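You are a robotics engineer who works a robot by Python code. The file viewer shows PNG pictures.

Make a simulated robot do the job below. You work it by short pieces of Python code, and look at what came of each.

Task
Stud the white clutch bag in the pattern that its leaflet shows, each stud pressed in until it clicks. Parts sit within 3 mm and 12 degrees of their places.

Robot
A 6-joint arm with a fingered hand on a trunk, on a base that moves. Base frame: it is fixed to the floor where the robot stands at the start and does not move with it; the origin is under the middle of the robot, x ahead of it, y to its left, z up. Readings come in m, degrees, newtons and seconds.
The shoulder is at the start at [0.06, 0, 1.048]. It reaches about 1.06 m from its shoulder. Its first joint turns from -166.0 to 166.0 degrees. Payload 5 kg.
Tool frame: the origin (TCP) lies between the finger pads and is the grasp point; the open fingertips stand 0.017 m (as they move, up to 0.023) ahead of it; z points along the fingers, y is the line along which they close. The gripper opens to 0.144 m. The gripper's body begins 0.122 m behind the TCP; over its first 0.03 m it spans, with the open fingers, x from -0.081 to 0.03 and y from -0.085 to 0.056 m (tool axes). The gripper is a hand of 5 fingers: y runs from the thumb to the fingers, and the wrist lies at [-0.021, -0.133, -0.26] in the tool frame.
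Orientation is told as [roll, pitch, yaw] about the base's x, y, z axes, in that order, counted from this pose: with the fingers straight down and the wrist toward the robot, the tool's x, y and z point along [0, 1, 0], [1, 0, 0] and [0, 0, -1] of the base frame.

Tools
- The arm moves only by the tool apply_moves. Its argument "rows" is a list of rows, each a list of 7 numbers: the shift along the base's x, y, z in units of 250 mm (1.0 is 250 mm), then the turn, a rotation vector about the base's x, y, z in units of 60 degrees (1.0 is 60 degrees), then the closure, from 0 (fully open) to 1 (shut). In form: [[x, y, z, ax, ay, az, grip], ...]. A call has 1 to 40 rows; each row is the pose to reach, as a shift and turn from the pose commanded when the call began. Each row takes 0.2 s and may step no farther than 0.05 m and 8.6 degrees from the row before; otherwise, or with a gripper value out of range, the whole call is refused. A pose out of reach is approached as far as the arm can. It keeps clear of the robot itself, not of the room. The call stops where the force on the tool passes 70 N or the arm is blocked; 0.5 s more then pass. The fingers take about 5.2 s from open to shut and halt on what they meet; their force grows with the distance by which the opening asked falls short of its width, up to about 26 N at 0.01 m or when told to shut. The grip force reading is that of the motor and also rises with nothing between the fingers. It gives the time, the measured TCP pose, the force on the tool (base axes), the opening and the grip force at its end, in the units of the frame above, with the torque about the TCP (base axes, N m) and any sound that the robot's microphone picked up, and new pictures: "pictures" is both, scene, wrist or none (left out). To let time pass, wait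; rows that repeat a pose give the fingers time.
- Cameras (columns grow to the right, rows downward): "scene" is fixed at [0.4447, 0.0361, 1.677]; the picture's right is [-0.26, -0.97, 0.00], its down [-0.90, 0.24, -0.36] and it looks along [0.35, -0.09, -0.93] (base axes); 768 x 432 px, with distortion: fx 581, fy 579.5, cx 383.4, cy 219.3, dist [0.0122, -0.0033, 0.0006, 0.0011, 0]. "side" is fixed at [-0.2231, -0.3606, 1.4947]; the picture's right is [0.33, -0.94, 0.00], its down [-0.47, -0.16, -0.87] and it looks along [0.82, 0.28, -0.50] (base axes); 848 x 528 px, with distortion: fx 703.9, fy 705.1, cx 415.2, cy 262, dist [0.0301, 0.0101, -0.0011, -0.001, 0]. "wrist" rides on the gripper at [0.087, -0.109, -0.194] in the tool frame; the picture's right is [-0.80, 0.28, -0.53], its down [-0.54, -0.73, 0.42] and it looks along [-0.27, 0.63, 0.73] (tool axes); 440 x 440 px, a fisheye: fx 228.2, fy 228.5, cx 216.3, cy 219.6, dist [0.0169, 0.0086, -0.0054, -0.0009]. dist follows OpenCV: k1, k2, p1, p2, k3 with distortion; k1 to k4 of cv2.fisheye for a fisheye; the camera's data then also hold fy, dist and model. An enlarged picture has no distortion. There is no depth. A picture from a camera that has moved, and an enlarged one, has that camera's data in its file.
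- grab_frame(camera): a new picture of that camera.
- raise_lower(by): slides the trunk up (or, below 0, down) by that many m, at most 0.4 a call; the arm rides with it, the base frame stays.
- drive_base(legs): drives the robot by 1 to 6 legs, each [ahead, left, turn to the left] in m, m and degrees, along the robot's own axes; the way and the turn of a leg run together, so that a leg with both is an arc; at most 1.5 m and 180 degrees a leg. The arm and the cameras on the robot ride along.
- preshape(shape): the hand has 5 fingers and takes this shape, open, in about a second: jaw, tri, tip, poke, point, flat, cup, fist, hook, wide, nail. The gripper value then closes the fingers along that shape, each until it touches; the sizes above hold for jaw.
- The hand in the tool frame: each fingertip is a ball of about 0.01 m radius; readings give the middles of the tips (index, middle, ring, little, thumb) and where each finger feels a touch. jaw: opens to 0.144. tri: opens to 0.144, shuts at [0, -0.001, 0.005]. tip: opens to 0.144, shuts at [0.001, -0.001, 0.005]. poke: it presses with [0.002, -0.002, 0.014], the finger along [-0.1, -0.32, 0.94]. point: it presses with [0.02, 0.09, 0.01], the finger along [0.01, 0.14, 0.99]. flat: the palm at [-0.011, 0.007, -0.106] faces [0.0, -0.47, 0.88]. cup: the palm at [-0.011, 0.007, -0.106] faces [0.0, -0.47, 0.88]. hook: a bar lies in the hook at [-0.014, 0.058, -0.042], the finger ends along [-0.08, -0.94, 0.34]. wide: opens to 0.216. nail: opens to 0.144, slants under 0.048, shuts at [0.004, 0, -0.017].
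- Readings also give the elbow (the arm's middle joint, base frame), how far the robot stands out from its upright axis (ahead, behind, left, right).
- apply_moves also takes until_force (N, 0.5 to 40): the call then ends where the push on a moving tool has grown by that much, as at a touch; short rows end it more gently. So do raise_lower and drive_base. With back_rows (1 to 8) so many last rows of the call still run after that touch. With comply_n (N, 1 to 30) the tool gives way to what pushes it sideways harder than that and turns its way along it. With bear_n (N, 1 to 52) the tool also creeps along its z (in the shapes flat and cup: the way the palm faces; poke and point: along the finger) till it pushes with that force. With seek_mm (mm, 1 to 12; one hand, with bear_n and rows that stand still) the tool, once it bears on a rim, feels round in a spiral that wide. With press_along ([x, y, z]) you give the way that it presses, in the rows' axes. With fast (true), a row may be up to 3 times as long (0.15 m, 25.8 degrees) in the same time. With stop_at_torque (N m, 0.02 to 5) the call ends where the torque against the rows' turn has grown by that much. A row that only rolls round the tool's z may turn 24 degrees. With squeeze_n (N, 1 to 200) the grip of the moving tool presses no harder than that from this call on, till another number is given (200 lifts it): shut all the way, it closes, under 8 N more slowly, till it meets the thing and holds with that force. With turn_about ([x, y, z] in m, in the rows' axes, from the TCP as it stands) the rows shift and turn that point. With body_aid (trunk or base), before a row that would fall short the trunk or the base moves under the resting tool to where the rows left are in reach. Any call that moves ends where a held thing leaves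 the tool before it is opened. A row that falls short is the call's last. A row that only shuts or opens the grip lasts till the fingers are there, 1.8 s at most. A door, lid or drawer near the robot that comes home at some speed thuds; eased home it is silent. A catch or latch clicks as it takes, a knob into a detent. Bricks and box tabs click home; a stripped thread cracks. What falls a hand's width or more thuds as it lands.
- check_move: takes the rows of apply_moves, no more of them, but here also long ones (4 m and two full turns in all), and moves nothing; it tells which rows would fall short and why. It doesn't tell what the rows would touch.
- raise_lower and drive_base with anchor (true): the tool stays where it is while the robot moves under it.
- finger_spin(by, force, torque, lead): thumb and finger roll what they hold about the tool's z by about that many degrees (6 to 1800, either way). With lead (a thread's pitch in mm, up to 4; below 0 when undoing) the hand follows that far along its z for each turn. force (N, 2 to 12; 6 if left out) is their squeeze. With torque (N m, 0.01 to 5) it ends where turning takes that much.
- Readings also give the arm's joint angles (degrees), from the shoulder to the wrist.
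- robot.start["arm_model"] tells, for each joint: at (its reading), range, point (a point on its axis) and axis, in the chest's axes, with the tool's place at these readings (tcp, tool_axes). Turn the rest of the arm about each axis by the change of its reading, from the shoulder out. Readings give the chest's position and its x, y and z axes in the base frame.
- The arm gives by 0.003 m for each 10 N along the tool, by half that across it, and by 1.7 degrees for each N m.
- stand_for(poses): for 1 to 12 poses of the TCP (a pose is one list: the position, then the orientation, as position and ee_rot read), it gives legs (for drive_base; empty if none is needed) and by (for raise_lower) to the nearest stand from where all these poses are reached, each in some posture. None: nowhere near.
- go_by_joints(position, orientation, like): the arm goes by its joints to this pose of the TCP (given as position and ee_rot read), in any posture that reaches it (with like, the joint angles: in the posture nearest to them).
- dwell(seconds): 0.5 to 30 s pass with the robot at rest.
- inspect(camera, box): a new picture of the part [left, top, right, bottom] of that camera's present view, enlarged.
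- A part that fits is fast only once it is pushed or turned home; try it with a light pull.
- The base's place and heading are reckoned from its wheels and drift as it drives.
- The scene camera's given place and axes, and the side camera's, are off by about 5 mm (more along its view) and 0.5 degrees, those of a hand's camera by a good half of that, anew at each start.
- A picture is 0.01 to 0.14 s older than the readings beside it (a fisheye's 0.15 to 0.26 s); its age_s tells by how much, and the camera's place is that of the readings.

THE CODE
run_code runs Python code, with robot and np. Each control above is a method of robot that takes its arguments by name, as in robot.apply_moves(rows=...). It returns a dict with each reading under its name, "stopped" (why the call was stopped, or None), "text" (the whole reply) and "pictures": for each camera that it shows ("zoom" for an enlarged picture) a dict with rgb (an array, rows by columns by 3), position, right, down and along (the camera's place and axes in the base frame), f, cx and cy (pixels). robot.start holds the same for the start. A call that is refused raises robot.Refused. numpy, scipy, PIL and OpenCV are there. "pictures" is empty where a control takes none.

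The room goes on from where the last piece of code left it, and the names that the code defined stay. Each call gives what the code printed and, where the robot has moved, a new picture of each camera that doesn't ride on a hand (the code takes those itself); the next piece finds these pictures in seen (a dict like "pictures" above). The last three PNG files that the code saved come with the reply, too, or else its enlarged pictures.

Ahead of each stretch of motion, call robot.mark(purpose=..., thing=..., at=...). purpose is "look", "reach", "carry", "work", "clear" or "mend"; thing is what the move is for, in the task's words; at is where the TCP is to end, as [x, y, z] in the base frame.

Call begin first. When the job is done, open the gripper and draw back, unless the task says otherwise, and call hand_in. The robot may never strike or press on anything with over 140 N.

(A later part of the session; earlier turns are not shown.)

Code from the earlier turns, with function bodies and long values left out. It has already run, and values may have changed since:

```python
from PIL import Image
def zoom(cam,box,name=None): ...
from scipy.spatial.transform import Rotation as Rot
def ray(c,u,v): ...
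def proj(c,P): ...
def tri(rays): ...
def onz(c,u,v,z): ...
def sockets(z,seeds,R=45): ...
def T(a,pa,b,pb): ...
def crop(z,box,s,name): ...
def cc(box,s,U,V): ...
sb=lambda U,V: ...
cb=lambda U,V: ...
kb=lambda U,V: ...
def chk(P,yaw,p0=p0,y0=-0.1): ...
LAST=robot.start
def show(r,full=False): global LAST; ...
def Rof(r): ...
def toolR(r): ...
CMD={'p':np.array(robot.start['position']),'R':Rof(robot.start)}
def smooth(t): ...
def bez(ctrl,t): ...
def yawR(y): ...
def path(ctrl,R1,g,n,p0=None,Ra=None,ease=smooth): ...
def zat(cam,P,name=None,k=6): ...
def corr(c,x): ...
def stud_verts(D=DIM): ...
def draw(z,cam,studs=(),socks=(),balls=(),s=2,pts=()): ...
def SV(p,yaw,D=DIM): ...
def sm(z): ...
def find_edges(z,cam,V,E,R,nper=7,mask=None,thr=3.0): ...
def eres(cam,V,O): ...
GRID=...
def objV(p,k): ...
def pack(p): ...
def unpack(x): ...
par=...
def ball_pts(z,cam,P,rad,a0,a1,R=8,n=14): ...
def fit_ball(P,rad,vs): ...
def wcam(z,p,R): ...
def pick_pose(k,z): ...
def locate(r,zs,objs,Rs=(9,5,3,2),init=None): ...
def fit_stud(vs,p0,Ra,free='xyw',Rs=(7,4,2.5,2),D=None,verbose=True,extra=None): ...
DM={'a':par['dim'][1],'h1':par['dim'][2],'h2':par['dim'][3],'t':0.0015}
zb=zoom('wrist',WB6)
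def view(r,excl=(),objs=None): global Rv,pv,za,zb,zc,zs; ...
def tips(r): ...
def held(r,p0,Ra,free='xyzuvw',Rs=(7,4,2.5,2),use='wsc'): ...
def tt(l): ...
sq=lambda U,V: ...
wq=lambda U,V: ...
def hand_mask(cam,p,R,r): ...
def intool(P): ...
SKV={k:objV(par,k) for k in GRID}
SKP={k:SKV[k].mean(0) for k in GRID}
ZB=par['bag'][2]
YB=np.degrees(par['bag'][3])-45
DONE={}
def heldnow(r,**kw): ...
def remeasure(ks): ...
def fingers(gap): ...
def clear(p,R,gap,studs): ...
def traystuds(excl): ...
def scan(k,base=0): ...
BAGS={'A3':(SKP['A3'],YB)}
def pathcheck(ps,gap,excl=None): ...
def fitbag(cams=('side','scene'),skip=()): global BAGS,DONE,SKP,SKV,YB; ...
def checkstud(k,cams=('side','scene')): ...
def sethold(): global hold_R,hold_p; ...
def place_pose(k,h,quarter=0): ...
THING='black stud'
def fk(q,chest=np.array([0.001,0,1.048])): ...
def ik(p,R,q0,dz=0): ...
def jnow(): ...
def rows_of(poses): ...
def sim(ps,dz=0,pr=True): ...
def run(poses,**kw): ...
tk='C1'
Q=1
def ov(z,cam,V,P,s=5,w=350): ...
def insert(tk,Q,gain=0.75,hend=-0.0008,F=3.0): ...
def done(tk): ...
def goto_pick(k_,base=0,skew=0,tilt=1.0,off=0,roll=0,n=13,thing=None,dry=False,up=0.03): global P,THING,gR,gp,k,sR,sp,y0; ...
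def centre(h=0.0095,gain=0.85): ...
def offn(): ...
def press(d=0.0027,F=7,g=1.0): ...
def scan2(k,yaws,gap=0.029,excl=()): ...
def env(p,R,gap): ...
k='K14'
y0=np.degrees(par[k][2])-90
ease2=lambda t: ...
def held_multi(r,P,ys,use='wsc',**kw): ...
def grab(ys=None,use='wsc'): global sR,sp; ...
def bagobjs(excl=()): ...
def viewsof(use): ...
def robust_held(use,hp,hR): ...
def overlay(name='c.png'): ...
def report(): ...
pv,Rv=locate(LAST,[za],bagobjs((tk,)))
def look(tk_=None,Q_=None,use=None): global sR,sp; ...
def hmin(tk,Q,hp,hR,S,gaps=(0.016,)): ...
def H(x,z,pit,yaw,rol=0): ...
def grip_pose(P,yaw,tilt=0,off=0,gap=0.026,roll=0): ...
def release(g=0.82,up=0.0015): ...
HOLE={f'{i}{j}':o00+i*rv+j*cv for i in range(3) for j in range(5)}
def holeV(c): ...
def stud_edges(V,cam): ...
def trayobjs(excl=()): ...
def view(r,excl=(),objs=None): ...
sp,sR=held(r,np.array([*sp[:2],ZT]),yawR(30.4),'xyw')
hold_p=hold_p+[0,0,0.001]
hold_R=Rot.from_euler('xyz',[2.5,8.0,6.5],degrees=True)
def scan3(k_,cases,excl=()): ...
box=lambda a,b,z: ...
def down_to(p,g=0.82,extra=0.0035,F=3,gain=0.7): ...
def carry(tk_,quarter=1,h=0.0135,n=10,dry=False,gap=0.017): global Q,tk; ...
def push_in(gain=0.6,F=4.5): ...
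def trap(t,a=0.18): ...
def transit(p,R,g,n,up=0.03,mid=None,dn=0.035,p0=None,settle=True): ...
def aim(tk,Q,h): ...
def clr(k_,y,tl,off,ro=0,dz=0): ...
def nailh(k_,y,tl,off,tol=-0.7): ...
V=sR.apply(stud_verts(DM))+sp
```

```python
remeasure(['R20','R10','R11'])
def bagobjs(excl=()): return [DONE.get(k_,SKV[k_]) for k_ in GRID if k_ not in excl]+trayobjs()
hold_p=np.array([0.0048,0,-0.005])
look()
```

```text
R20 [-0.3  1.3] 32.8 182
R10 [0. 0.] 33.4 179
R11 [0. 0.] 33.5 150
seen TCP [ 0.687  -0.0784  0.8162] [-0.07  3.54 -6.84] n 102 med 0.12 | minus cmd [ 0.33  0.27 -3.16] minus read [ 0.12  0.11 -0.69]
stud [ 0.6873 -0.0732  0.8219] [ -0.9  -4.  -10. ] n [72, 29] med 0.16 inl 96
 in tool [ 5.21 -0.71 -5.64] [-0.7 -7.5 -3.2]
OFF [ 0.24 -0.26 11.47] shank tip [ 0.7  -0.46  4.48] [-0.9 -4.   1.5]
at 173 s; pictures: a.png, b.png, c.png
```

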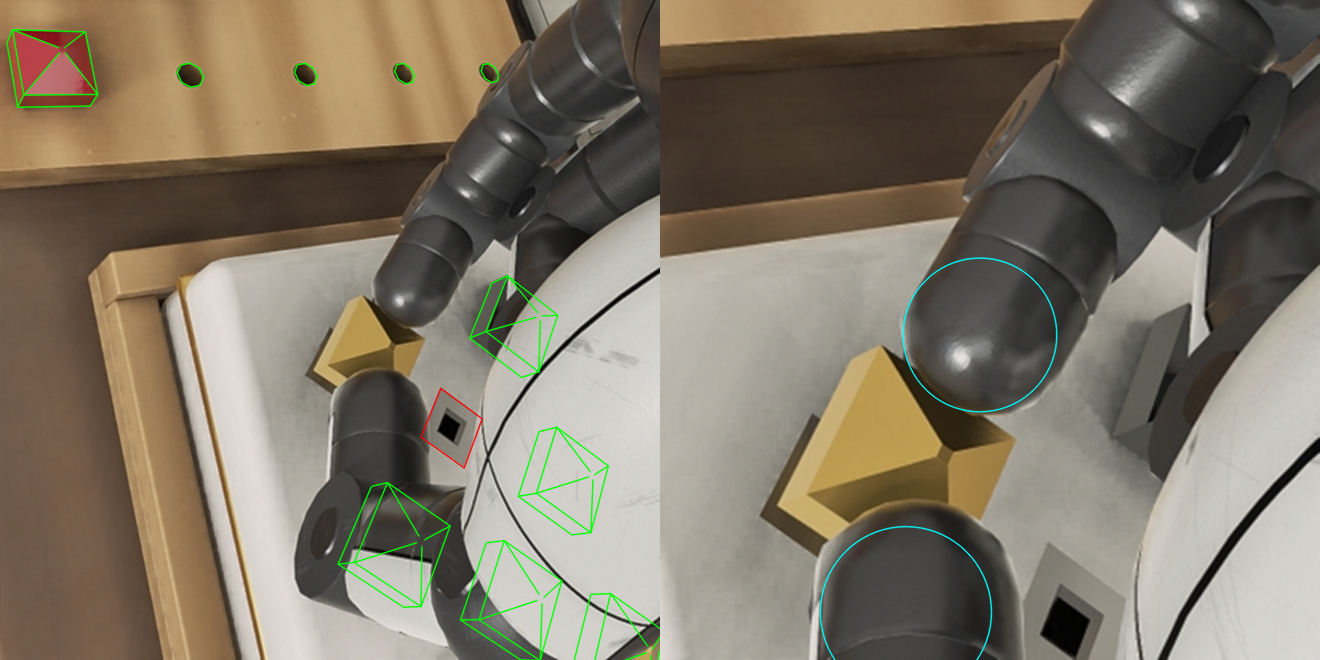

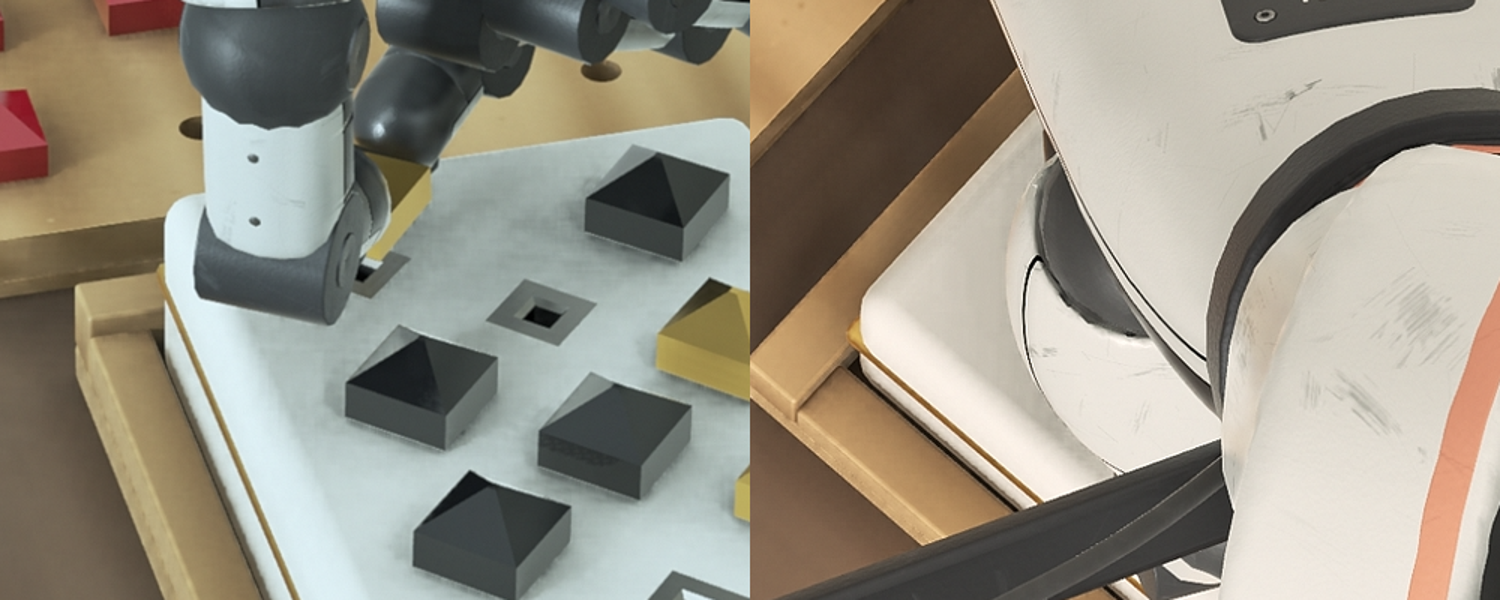

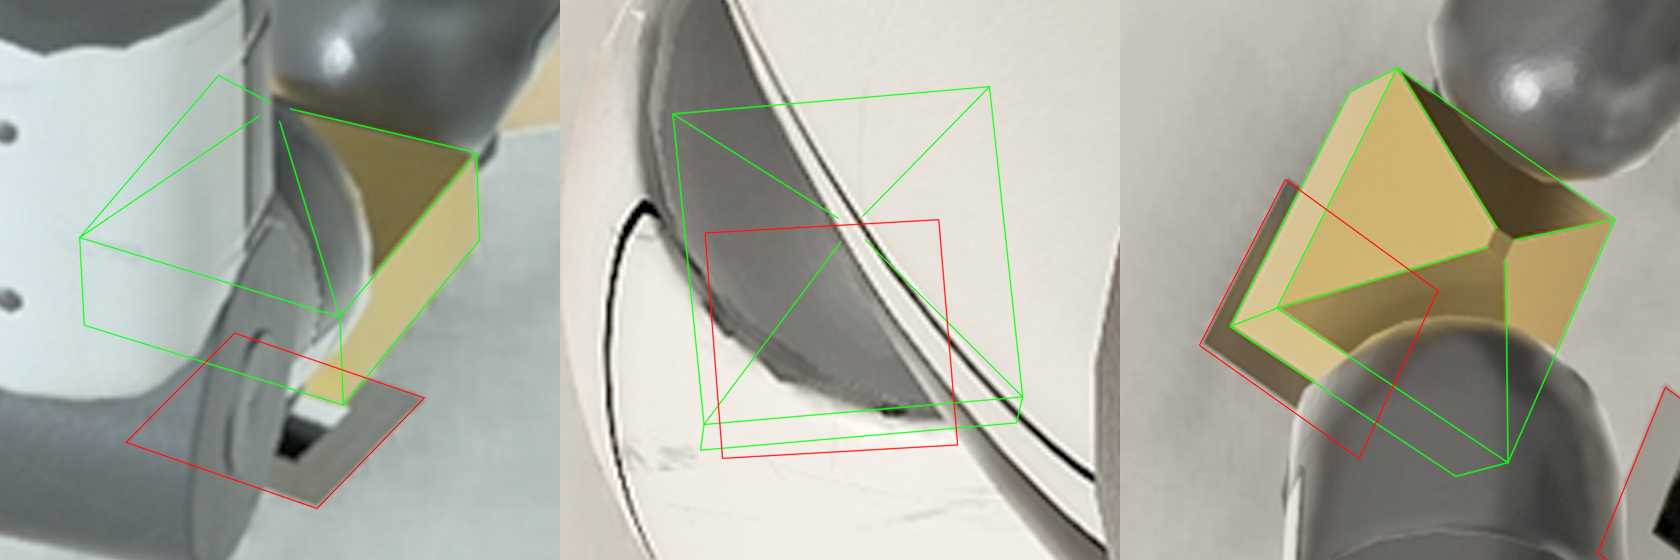

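```python
def push2(frac=0.4,gain=0.7,F=5.0,hend=-0.0022,g=1.0,dolook=True):
    dv=(yawR(YB+90*Q)*sR.inv()).as_rotvec()*frac
    dR=Rot.from_rotvec(dv) if np.linalg.norm(dv)>np.radians(1.0) else Rot.identity()
    m=sp+sR.apply([0,0,-0.004]); o=m-SKP[tk]; h0=sp[2]-ZB
    q=CMD['p']+(m+dR.apply(pv-m)-pv)-gain*o*[1,1,0]; R=dR*CMD['R']
    hs=[h for h in (0.0115,0.0095) if h<h0-0.0008]+[h for h in np.arange(0.008,hend-0.0007,-0.0015) if h<h0-0.0005]
    robot.mark(purpose='work',thing=THING,at=[float(x) for x in q-[0,0,h0]])
    r=run([(q+[0,0,h-h0],R,g) for h in hs],until_force=F)
    if dolook: look()
    return r
r=push2()
```

```text
time_s: 175.8 | position: [0.6852, -0.0779, 0.8055] | ee_rot: [-0.1, 4.9, -7.7] | force: [0.7, 1.2, 1.0] | ft_torque: [-0.01, 0.04, -0.02] | finger_gap: 0.0147 | grasp_force: 4.9 | fingertips: [[0.0045, 0.0158, -0.0167], [-0.0113, -0.0045, -0.0806], [-0.0361, -0.0068, -0.0907], [-0.0519, -0.0088, -0.0991], [0.0033, -0.0191, -0.0176]] | touch: [[0.0034, 0.0084, -0.0123], -, -, -, [-0.001, -0.0112, -0.0093]] | joints allow a turn about the tool's z of: [0.0, 0.0] | heard: snap | stopped in row 9: the force on the tool changed by as much as was asked; the commanded pose now lies on the row's line, as far along as the tool got
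seen TCP [ 0.684  -0.0778  0.807 ] [-0.01  4.7  -7.92] n 85 med 0.23 | minus cmd [-1.18  0.14  1.55] minus read [-1.18  0.14  1.55]
stud [ 0.6855 -0.0731  0.8115] [ -0.1  -1.  -11.5] n [68, 34] med 0.13 inl 87
 in tool [ 4.82  0.5  -4.54] [ 0.2 -5.7 -3.6]
OFF [-1.5  -0.2   1.12] shank tip [-1.38 -0.24 -5.88] [-0.1 -1.   0. ]
at 176 s; pictures: scene, side, a.png, b.png, c.png
```

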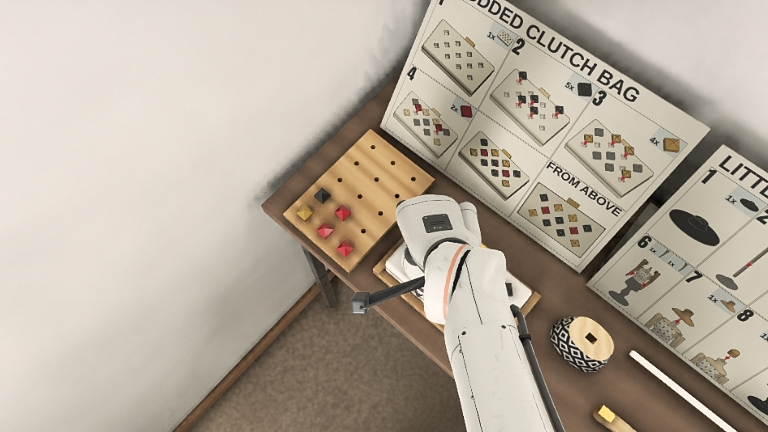

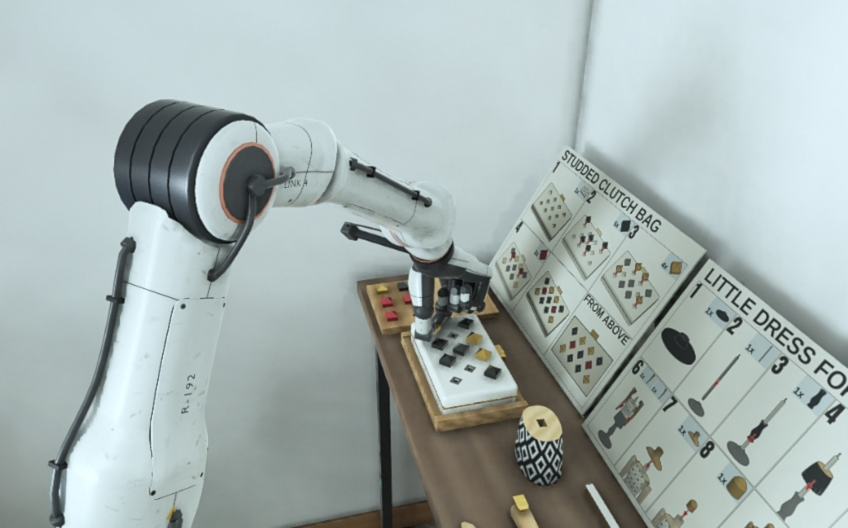

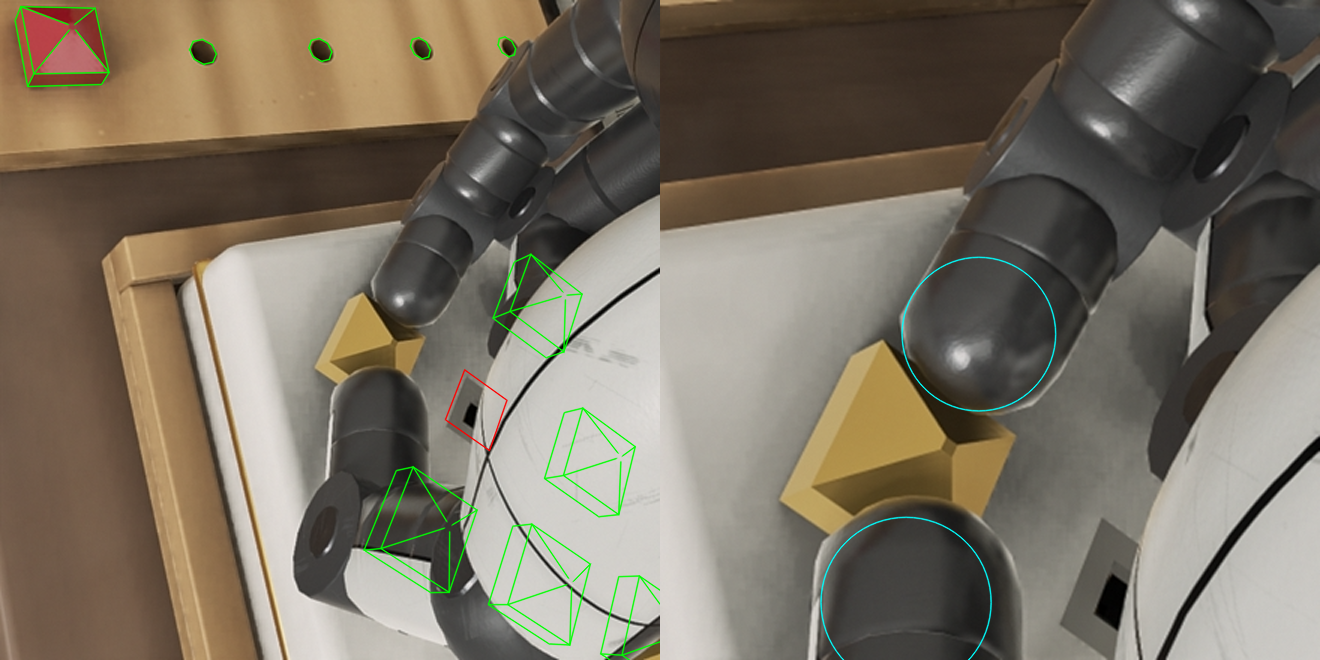

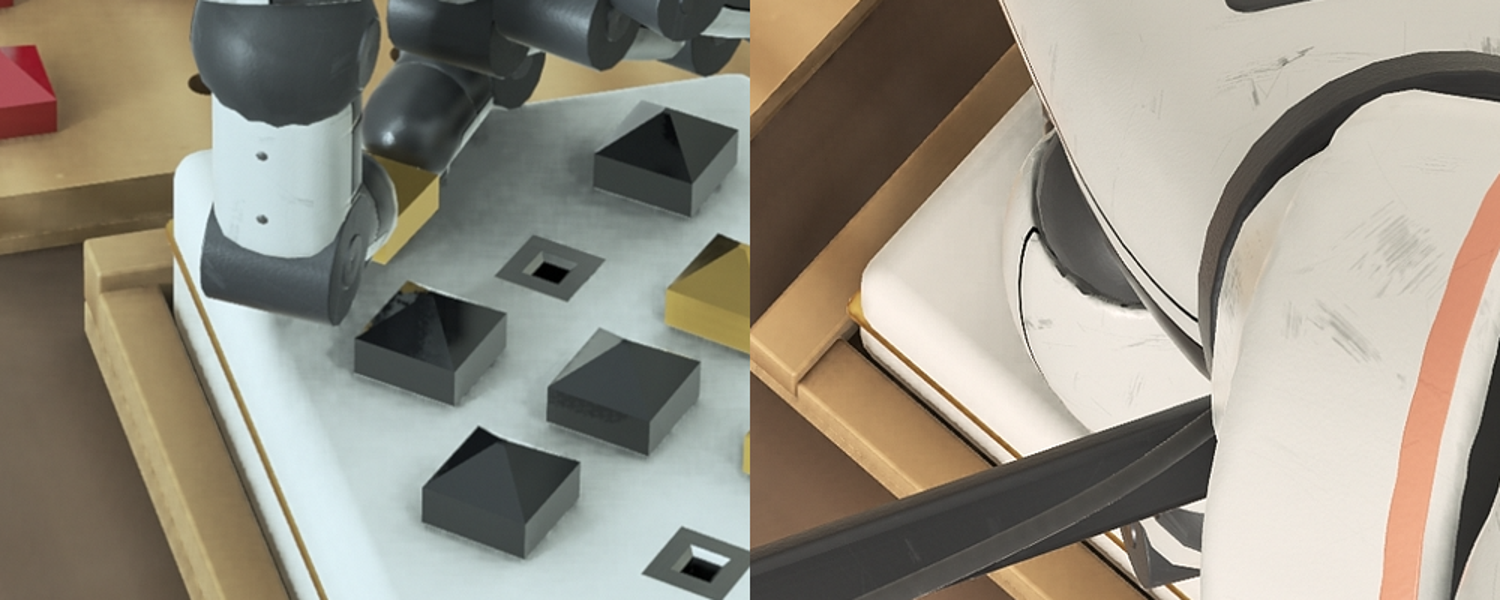

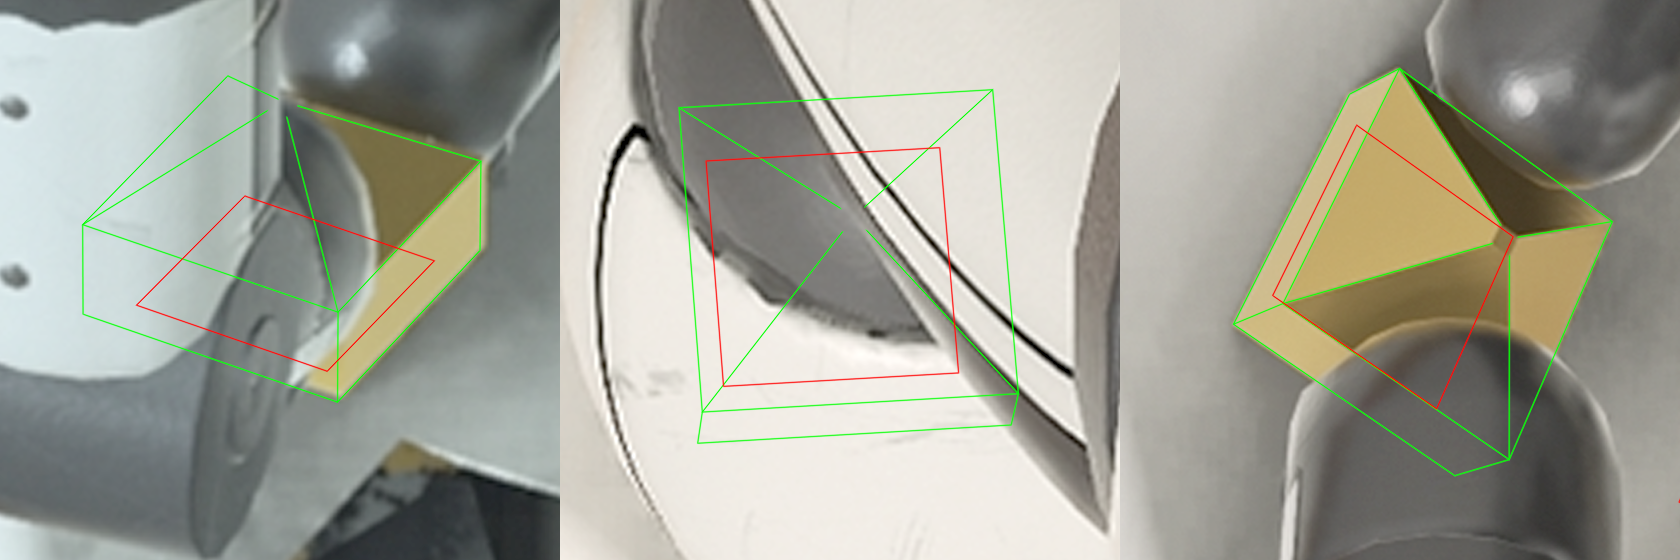

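```python
done('C0')
print(clr('G00',33.4+12,-3,-1.5))
r=release(up=0.003)
r=goto_pick('G00',base=0,skew=12,tilt=-3,off=-0.0015,n=13,thing='gold stud',up=0.035)
fitbag(); checkstud('C0')
```

```text
(np.float64(-1.0), 95, 83, 16)
time_s: 177.9 | position: [0.6861, -0.0778, 0.8094] | ee_rot: [-0.1, 4.9, -7.6] | force: [0.2, -0.4, -0.5] | ft_torque: [-0.02, -0.04, -0.02] | finger_gap: 0.0261 | grasp_force: 0.0 | fingertips: [[0.0027, 0.0228, -0.0159], [-0.0119, -0.0066, -0.0687], [-0.0347, -0.0101, -0.0795], [-0.0519, -0.0112, -0.088], [0.0038, -0.0244, -0.0176]] | joints allow a turn about the tool's z of: [0.0, 0.0]
grip clearance {'R10': -0.8}
clear [4, 8, 17, 29, 41, 57, 66, 59, 36, 21, 11, 5, 3, 3] step 0.043
[  3.  18.  59.  -5.  29. -81.   0. 329.] [  9.  51. 104.  17.  60. -11.   0. 416.]
time_s: 180.9 | position: [0.8284, 0.0696, 0.7727] | ee_rot: [-0.1, 3.0, 45.3] | force: [-0.3, 0.4, -0.6] | ft_torque: [0.02, 0.01, 0.01] | finger_gap: 0.0261 | grasp_force: 0.0 | fingertips: [[0.0027, 0.0228, -0.0159], [-0.0119, -0.0066, -0.0687], [-0.0347, -0.0101, -0.0795], [-0.0512, -0.0116, -0.0881], [0.0038, -0.0244, -0.0176]] | joints allow a turn about the tool's z of: [120.0, -20.0]
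seen TCP [0.8278 0.0689 0.7734] [-0.07  3.08 45.32] n 116 med 0.07 | minus cmd [ 0.84 -0.19 -0.11] minus read [-0.59 -0.66  0.67]
stud [0.824  0.0724 0.7745] [ 0.   0.  33.4] n [87, 44, 65] med 0.08 inl 190
 in tool [ 5.09 -0.29 -1.11] [  0.7  -3.  -11.9]
want-seen [-0.3  0.5 -4.9]
bag moved [-0.08 -0.08] 0.01 n 228 med 0.13
C0 off mm [ 2.32  0.72 -1.2 ] [-0.  -0.1  0.3] 87
at 181 s; pictures: scene, side, a.png, b.png
```

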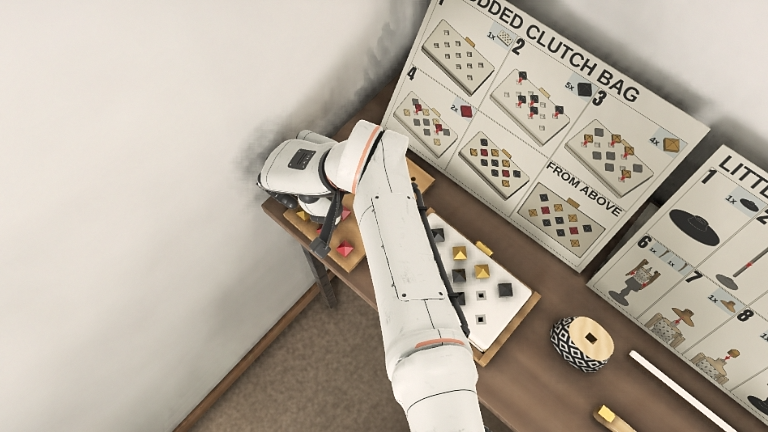

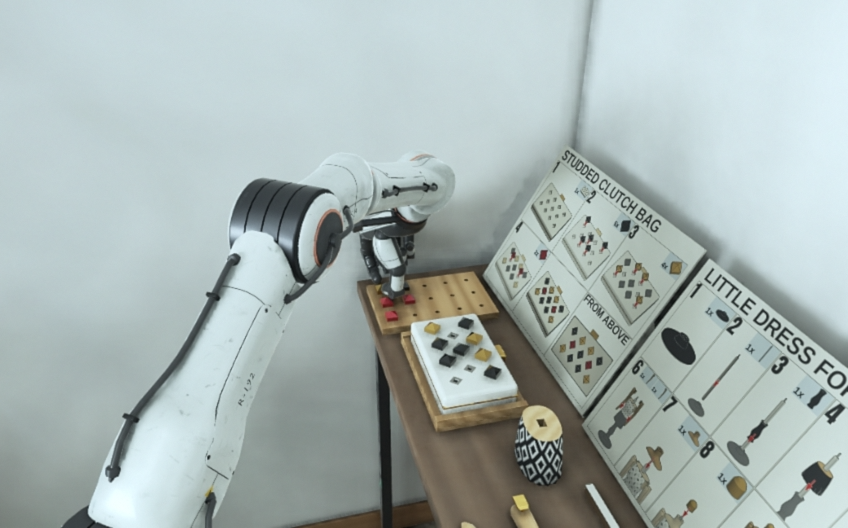

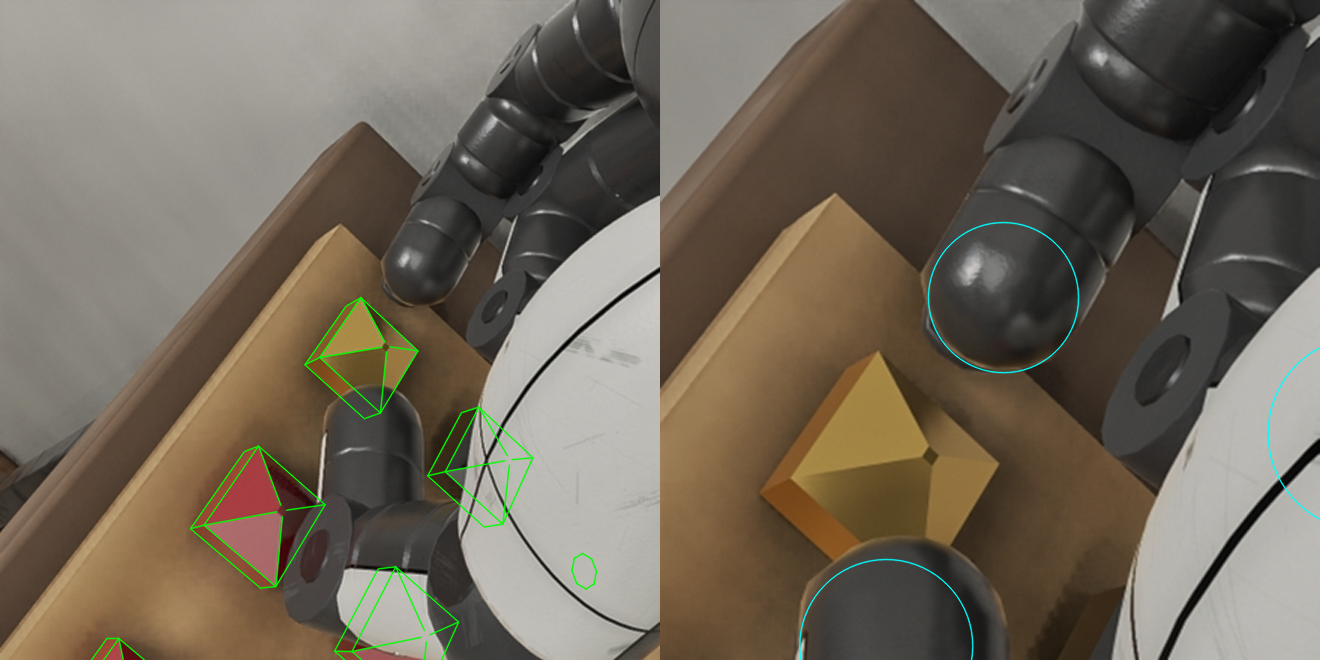

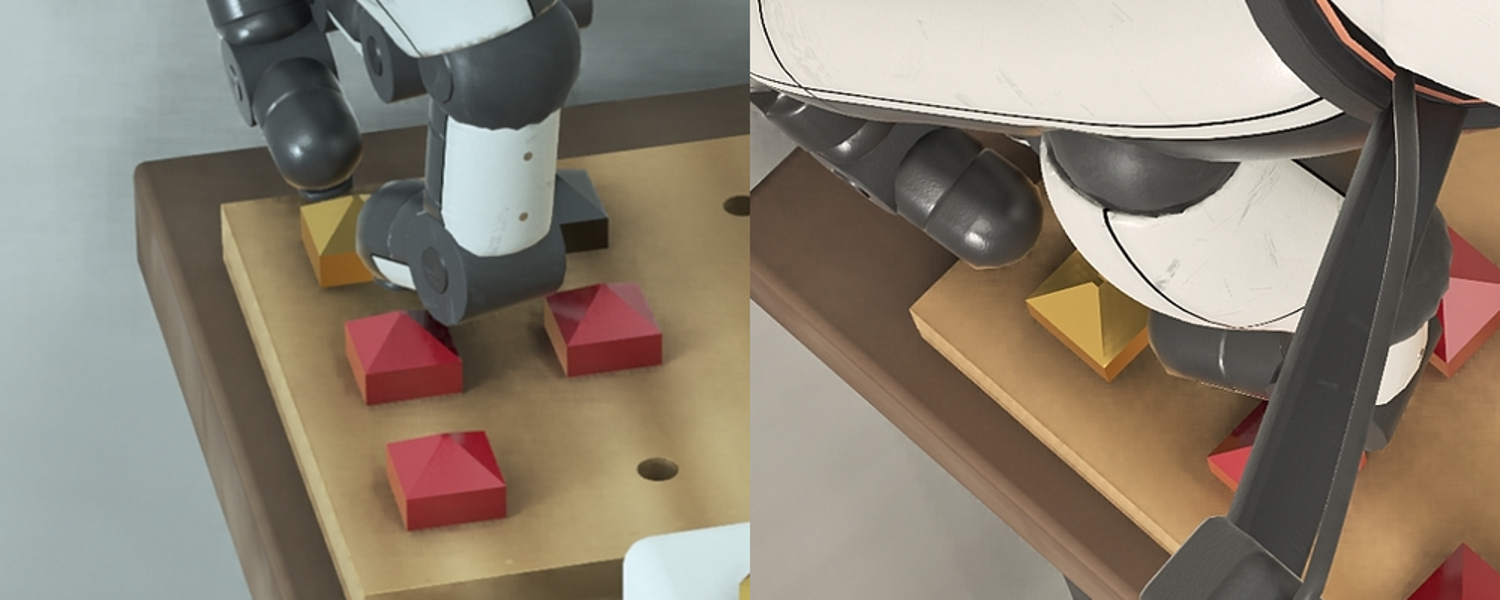

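```python
checkstud('C0',('side',)); checkstud('C1',('side',)); checkstud('A0',('side',))
r=grab(ys=(y0,y0+4,y0+8,y0+12),use='wsc')
overlay()
print('off hole',((sp-HOLE['00'])*1000).round(1))
for t_,q_ in [('C3',0),('C3',1)]: print(t_,q_,hmin(t_,q_,hold_p,hold_R,BAGS),hmin(t_,q_,hold_p,hold_R,BAGS,gaps=(0.026,)))
```

```text
C0 off mm [0.   0.   0.52] [0.  0.  0.3] 82
C1 off mm [0.   0.   0.53] [0.  0.  1.3] 82
A0 off mm [0.   0.   0.49] [0.  0.  1.7] 82
time_s: 182.7 | position: [0.8275, 0.0712, 0.7696] | ee_rot: [-0.2, 3.0, 45.3] | force: [0.8, 0.4, 1.1] | ft_torque: [0.01, 0.06, 0.05] | finger_gap: 0.026 | grasp_force: 0.0 | fingertips: [[0.0027, 0.0228, -0.0159], [-0.0119, -0.0066, -0.0687], [-0.0347, -0.0101, -0.0795], [-0.0512, -0.0116, -0.0881], [0.003, -0.0234, -0.0162]] | touch: [-, -, -, -, [0.0056, -0.0414, -0.0128]] | joints allow a turn about the tool's z of: [30.0, -20.0] | stopped in row 6: the force on the tool changed by as much as was asked; the commanded pose now lies on the row's line, as far along as the tool got
time_s: 184.4 | position: [0.8277, 0.0697, 0.7696] | ee_rot: [-0.3, 3.0, 45.4] | force: [0.9, 0.7, 3.6] | ft_torque: [0.0, 0.04, -0.02] | finger_gap: 0.0153 | grasp_force: 4.9 | fingertips: [[0.0058, 0.0177, -0.0159], [-0.0119, -0.0051, -0.0807], [-0.036, -0.009, -0.0887], [-0.0526, -0.0087, -0.0962], [0.003, -0.0202, -0.0185]] | touch: [[0.0054, 0.0092, -0.013], -, -, -, [-0.0002, -0.0109, -0.0095]] | joints allow a turn about the tool's z of: [30.0, -20.0]
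seen TCP [0.8287 0.0694 0.7683] [-0.26  2.91 44.92] n 64 med 0.06 | minus cmd [ 0.97 -0.25 -1.3 ] minus read [ 0.97 -0.25 -1.3 ]
stud [0.8251 0.0726 0.7745] [ 0.2 -0.4 40.4] n [24, 40, 52] med 0.14 inl 91
 in tool [ 4.75 -0.61 -6.17] [ 0.7 -3.2 -4.5]
off hole [ 1.1  0.3 -0. ]
C3 0 0.0 0.0
C3 1 0.0 0.0
at 184 s; pictures: scene, side, a.png, b.png, c.png
```

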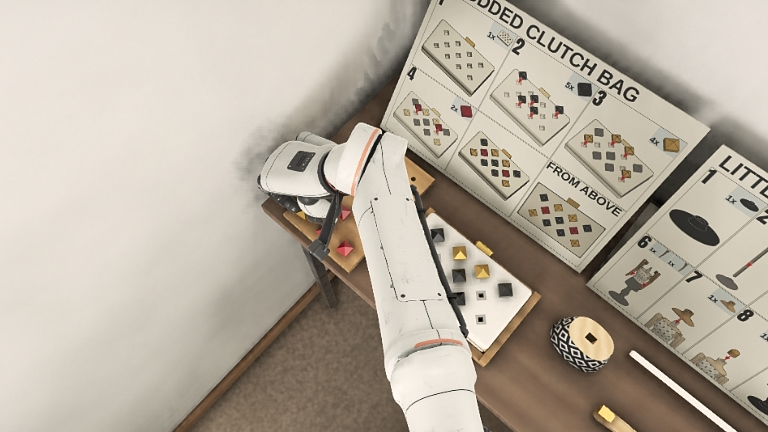

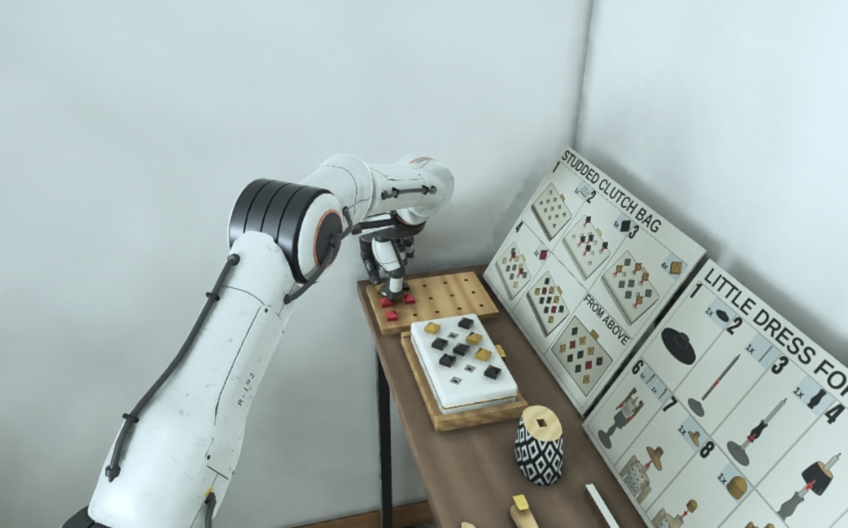

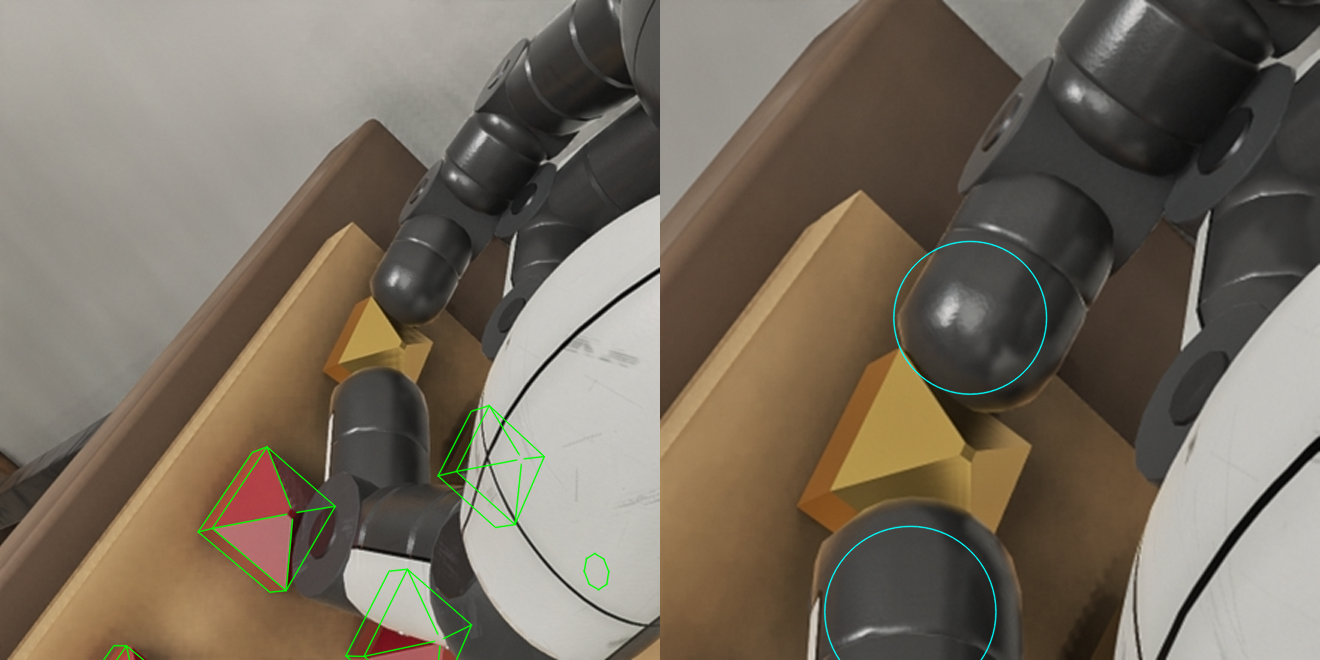

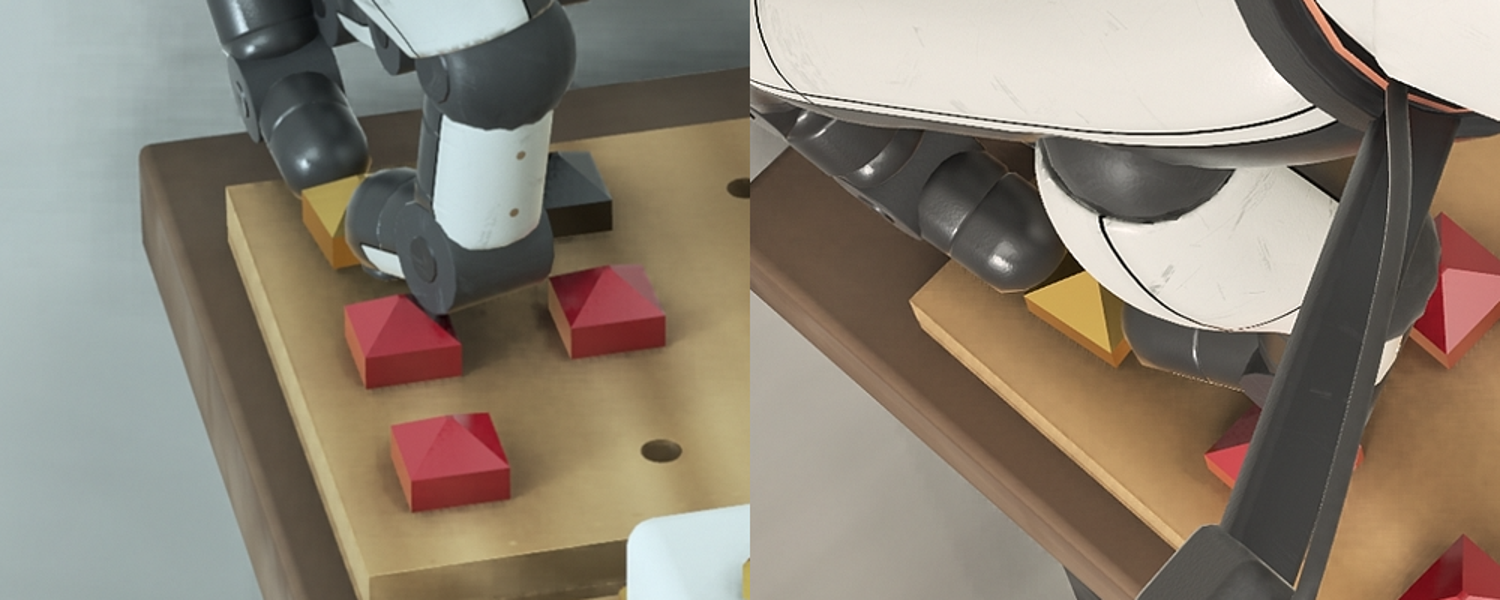

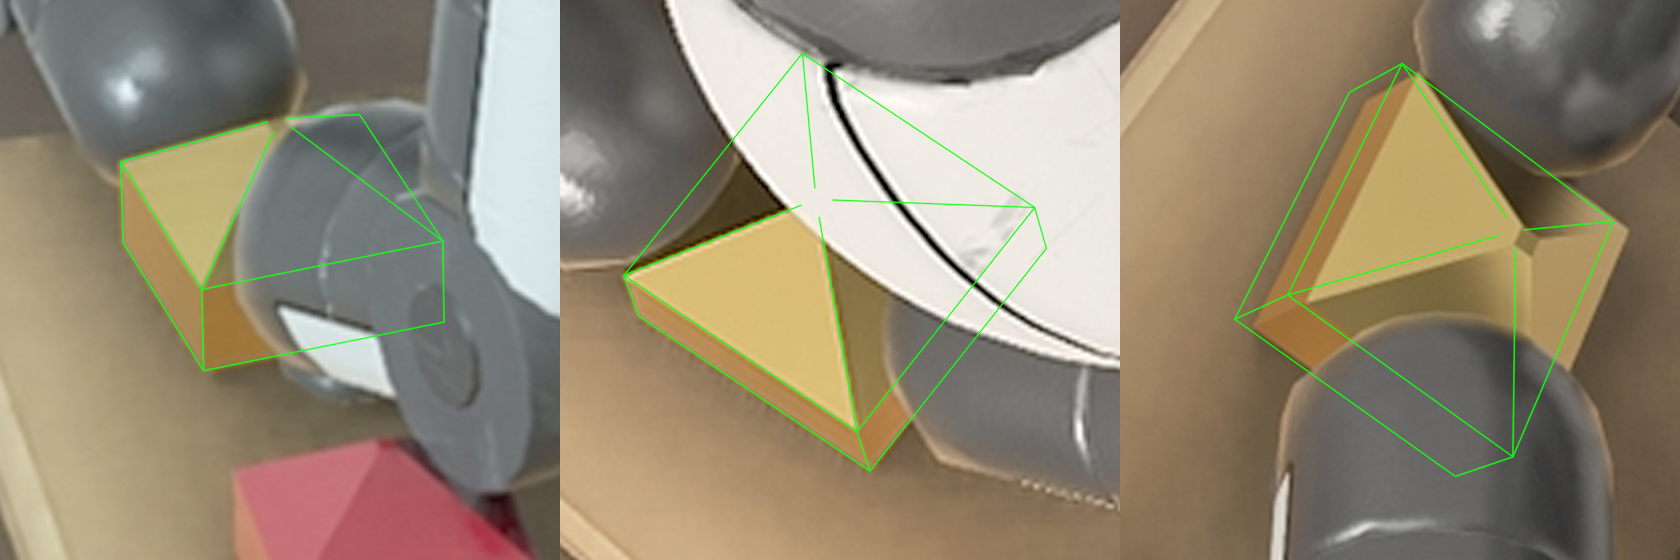

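```python
remeasure(['R10'])
view(LAST,(k,)); sp,sR=held(LAST,sp,sR,use='wsc'); sethold()
r=carry('C3',1,n=12)
```

```text
R10 [-0.9  0.8] 33.8 108
seen TCP [0.8276 0.0705 0.7684] [-0.26  2.9  45.3 ] n 64 med 0.07 | minus cmd [-0.14  0.8  -1.16] minus read [-0.14  0.8  -1.16]
stud [0.8252 0.0727 0.7745] [-0.1 -0.6 40.7] n [69, 33, 48] med 0.07 inl 142
 in tool [ 3.19 -0.36 -6.06] [ 0.4 -3.4 -4.6]
clear [3, 5, 9, 14, 19, 26, 33, 41, 52, 58, 54, 42, 41, 39, 34, 26, 26, 24, 20, 17, 15, 14, 14, 14] step 0.045
24 [   2.   28.   58.    4.   59. -149.    0.  273.] [ 27.  51.  88.  17.  93. -80.   0. 345.]
shank over set studs [30, 27, 21, 15]
time_s: 189.3 | position: [0.5803, -0.1459, 0.8172] | ee_rot: [-0.3, 3.2, 83.3] | force: [-0.8, 0.3, -1.0] | ft_torque: [-0.02, 0.0, 0.04] | finger_gap: 0.0126 | grasp_force: 5.6 | fingertips: [[0.0044, 0.0157, -0.0165], [-0.0121, -0.0039, -0.081], [-0.0359, -0.0064, -0.0901], [-0.0518, -0.0075, -0.0978], [0.0044, -0.02, -0.0171]] | touch: [[0.0038, 0.0096, -0.0107], -, -, -, [-0.0014, -0.012, -0.0068]] | joints allow a turn about the tool's z of: [80.0, -20.0]
seen TCP [ 0.5804 -0.1472  0.8158] [-0.31  3.01 83.43] n 51 med 0.19 | minus cmd [ 0.25 -0.28 -3.81] minus read [ 0.06 -1.34 -1.38]
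stud [ 0.577  -0.1474  0.821 ] [-1.6 -6.1 78.2] n [61, 63, 48] med 0.45 inl 103
 in tool [ 3.31 -0.86 -5.2 ] [-1.  -9.1 -5.3]
stud [ 0.5771 -0.147   0.8212] [-1.7 -5.6 78. ] n [60, 49] med 0.19 inl 89
 in tool [ 3.19 -0.41 -5.35] [-1.1 -8.5 -5.5]
OFF [ 0.54 -1.05 10.75] shank tip [ 0.88 -0.43  3.79] [-1.7 -5.6 -0.5]
at 189 s; pictures: scene, side, a.png, b.png, c.png
```

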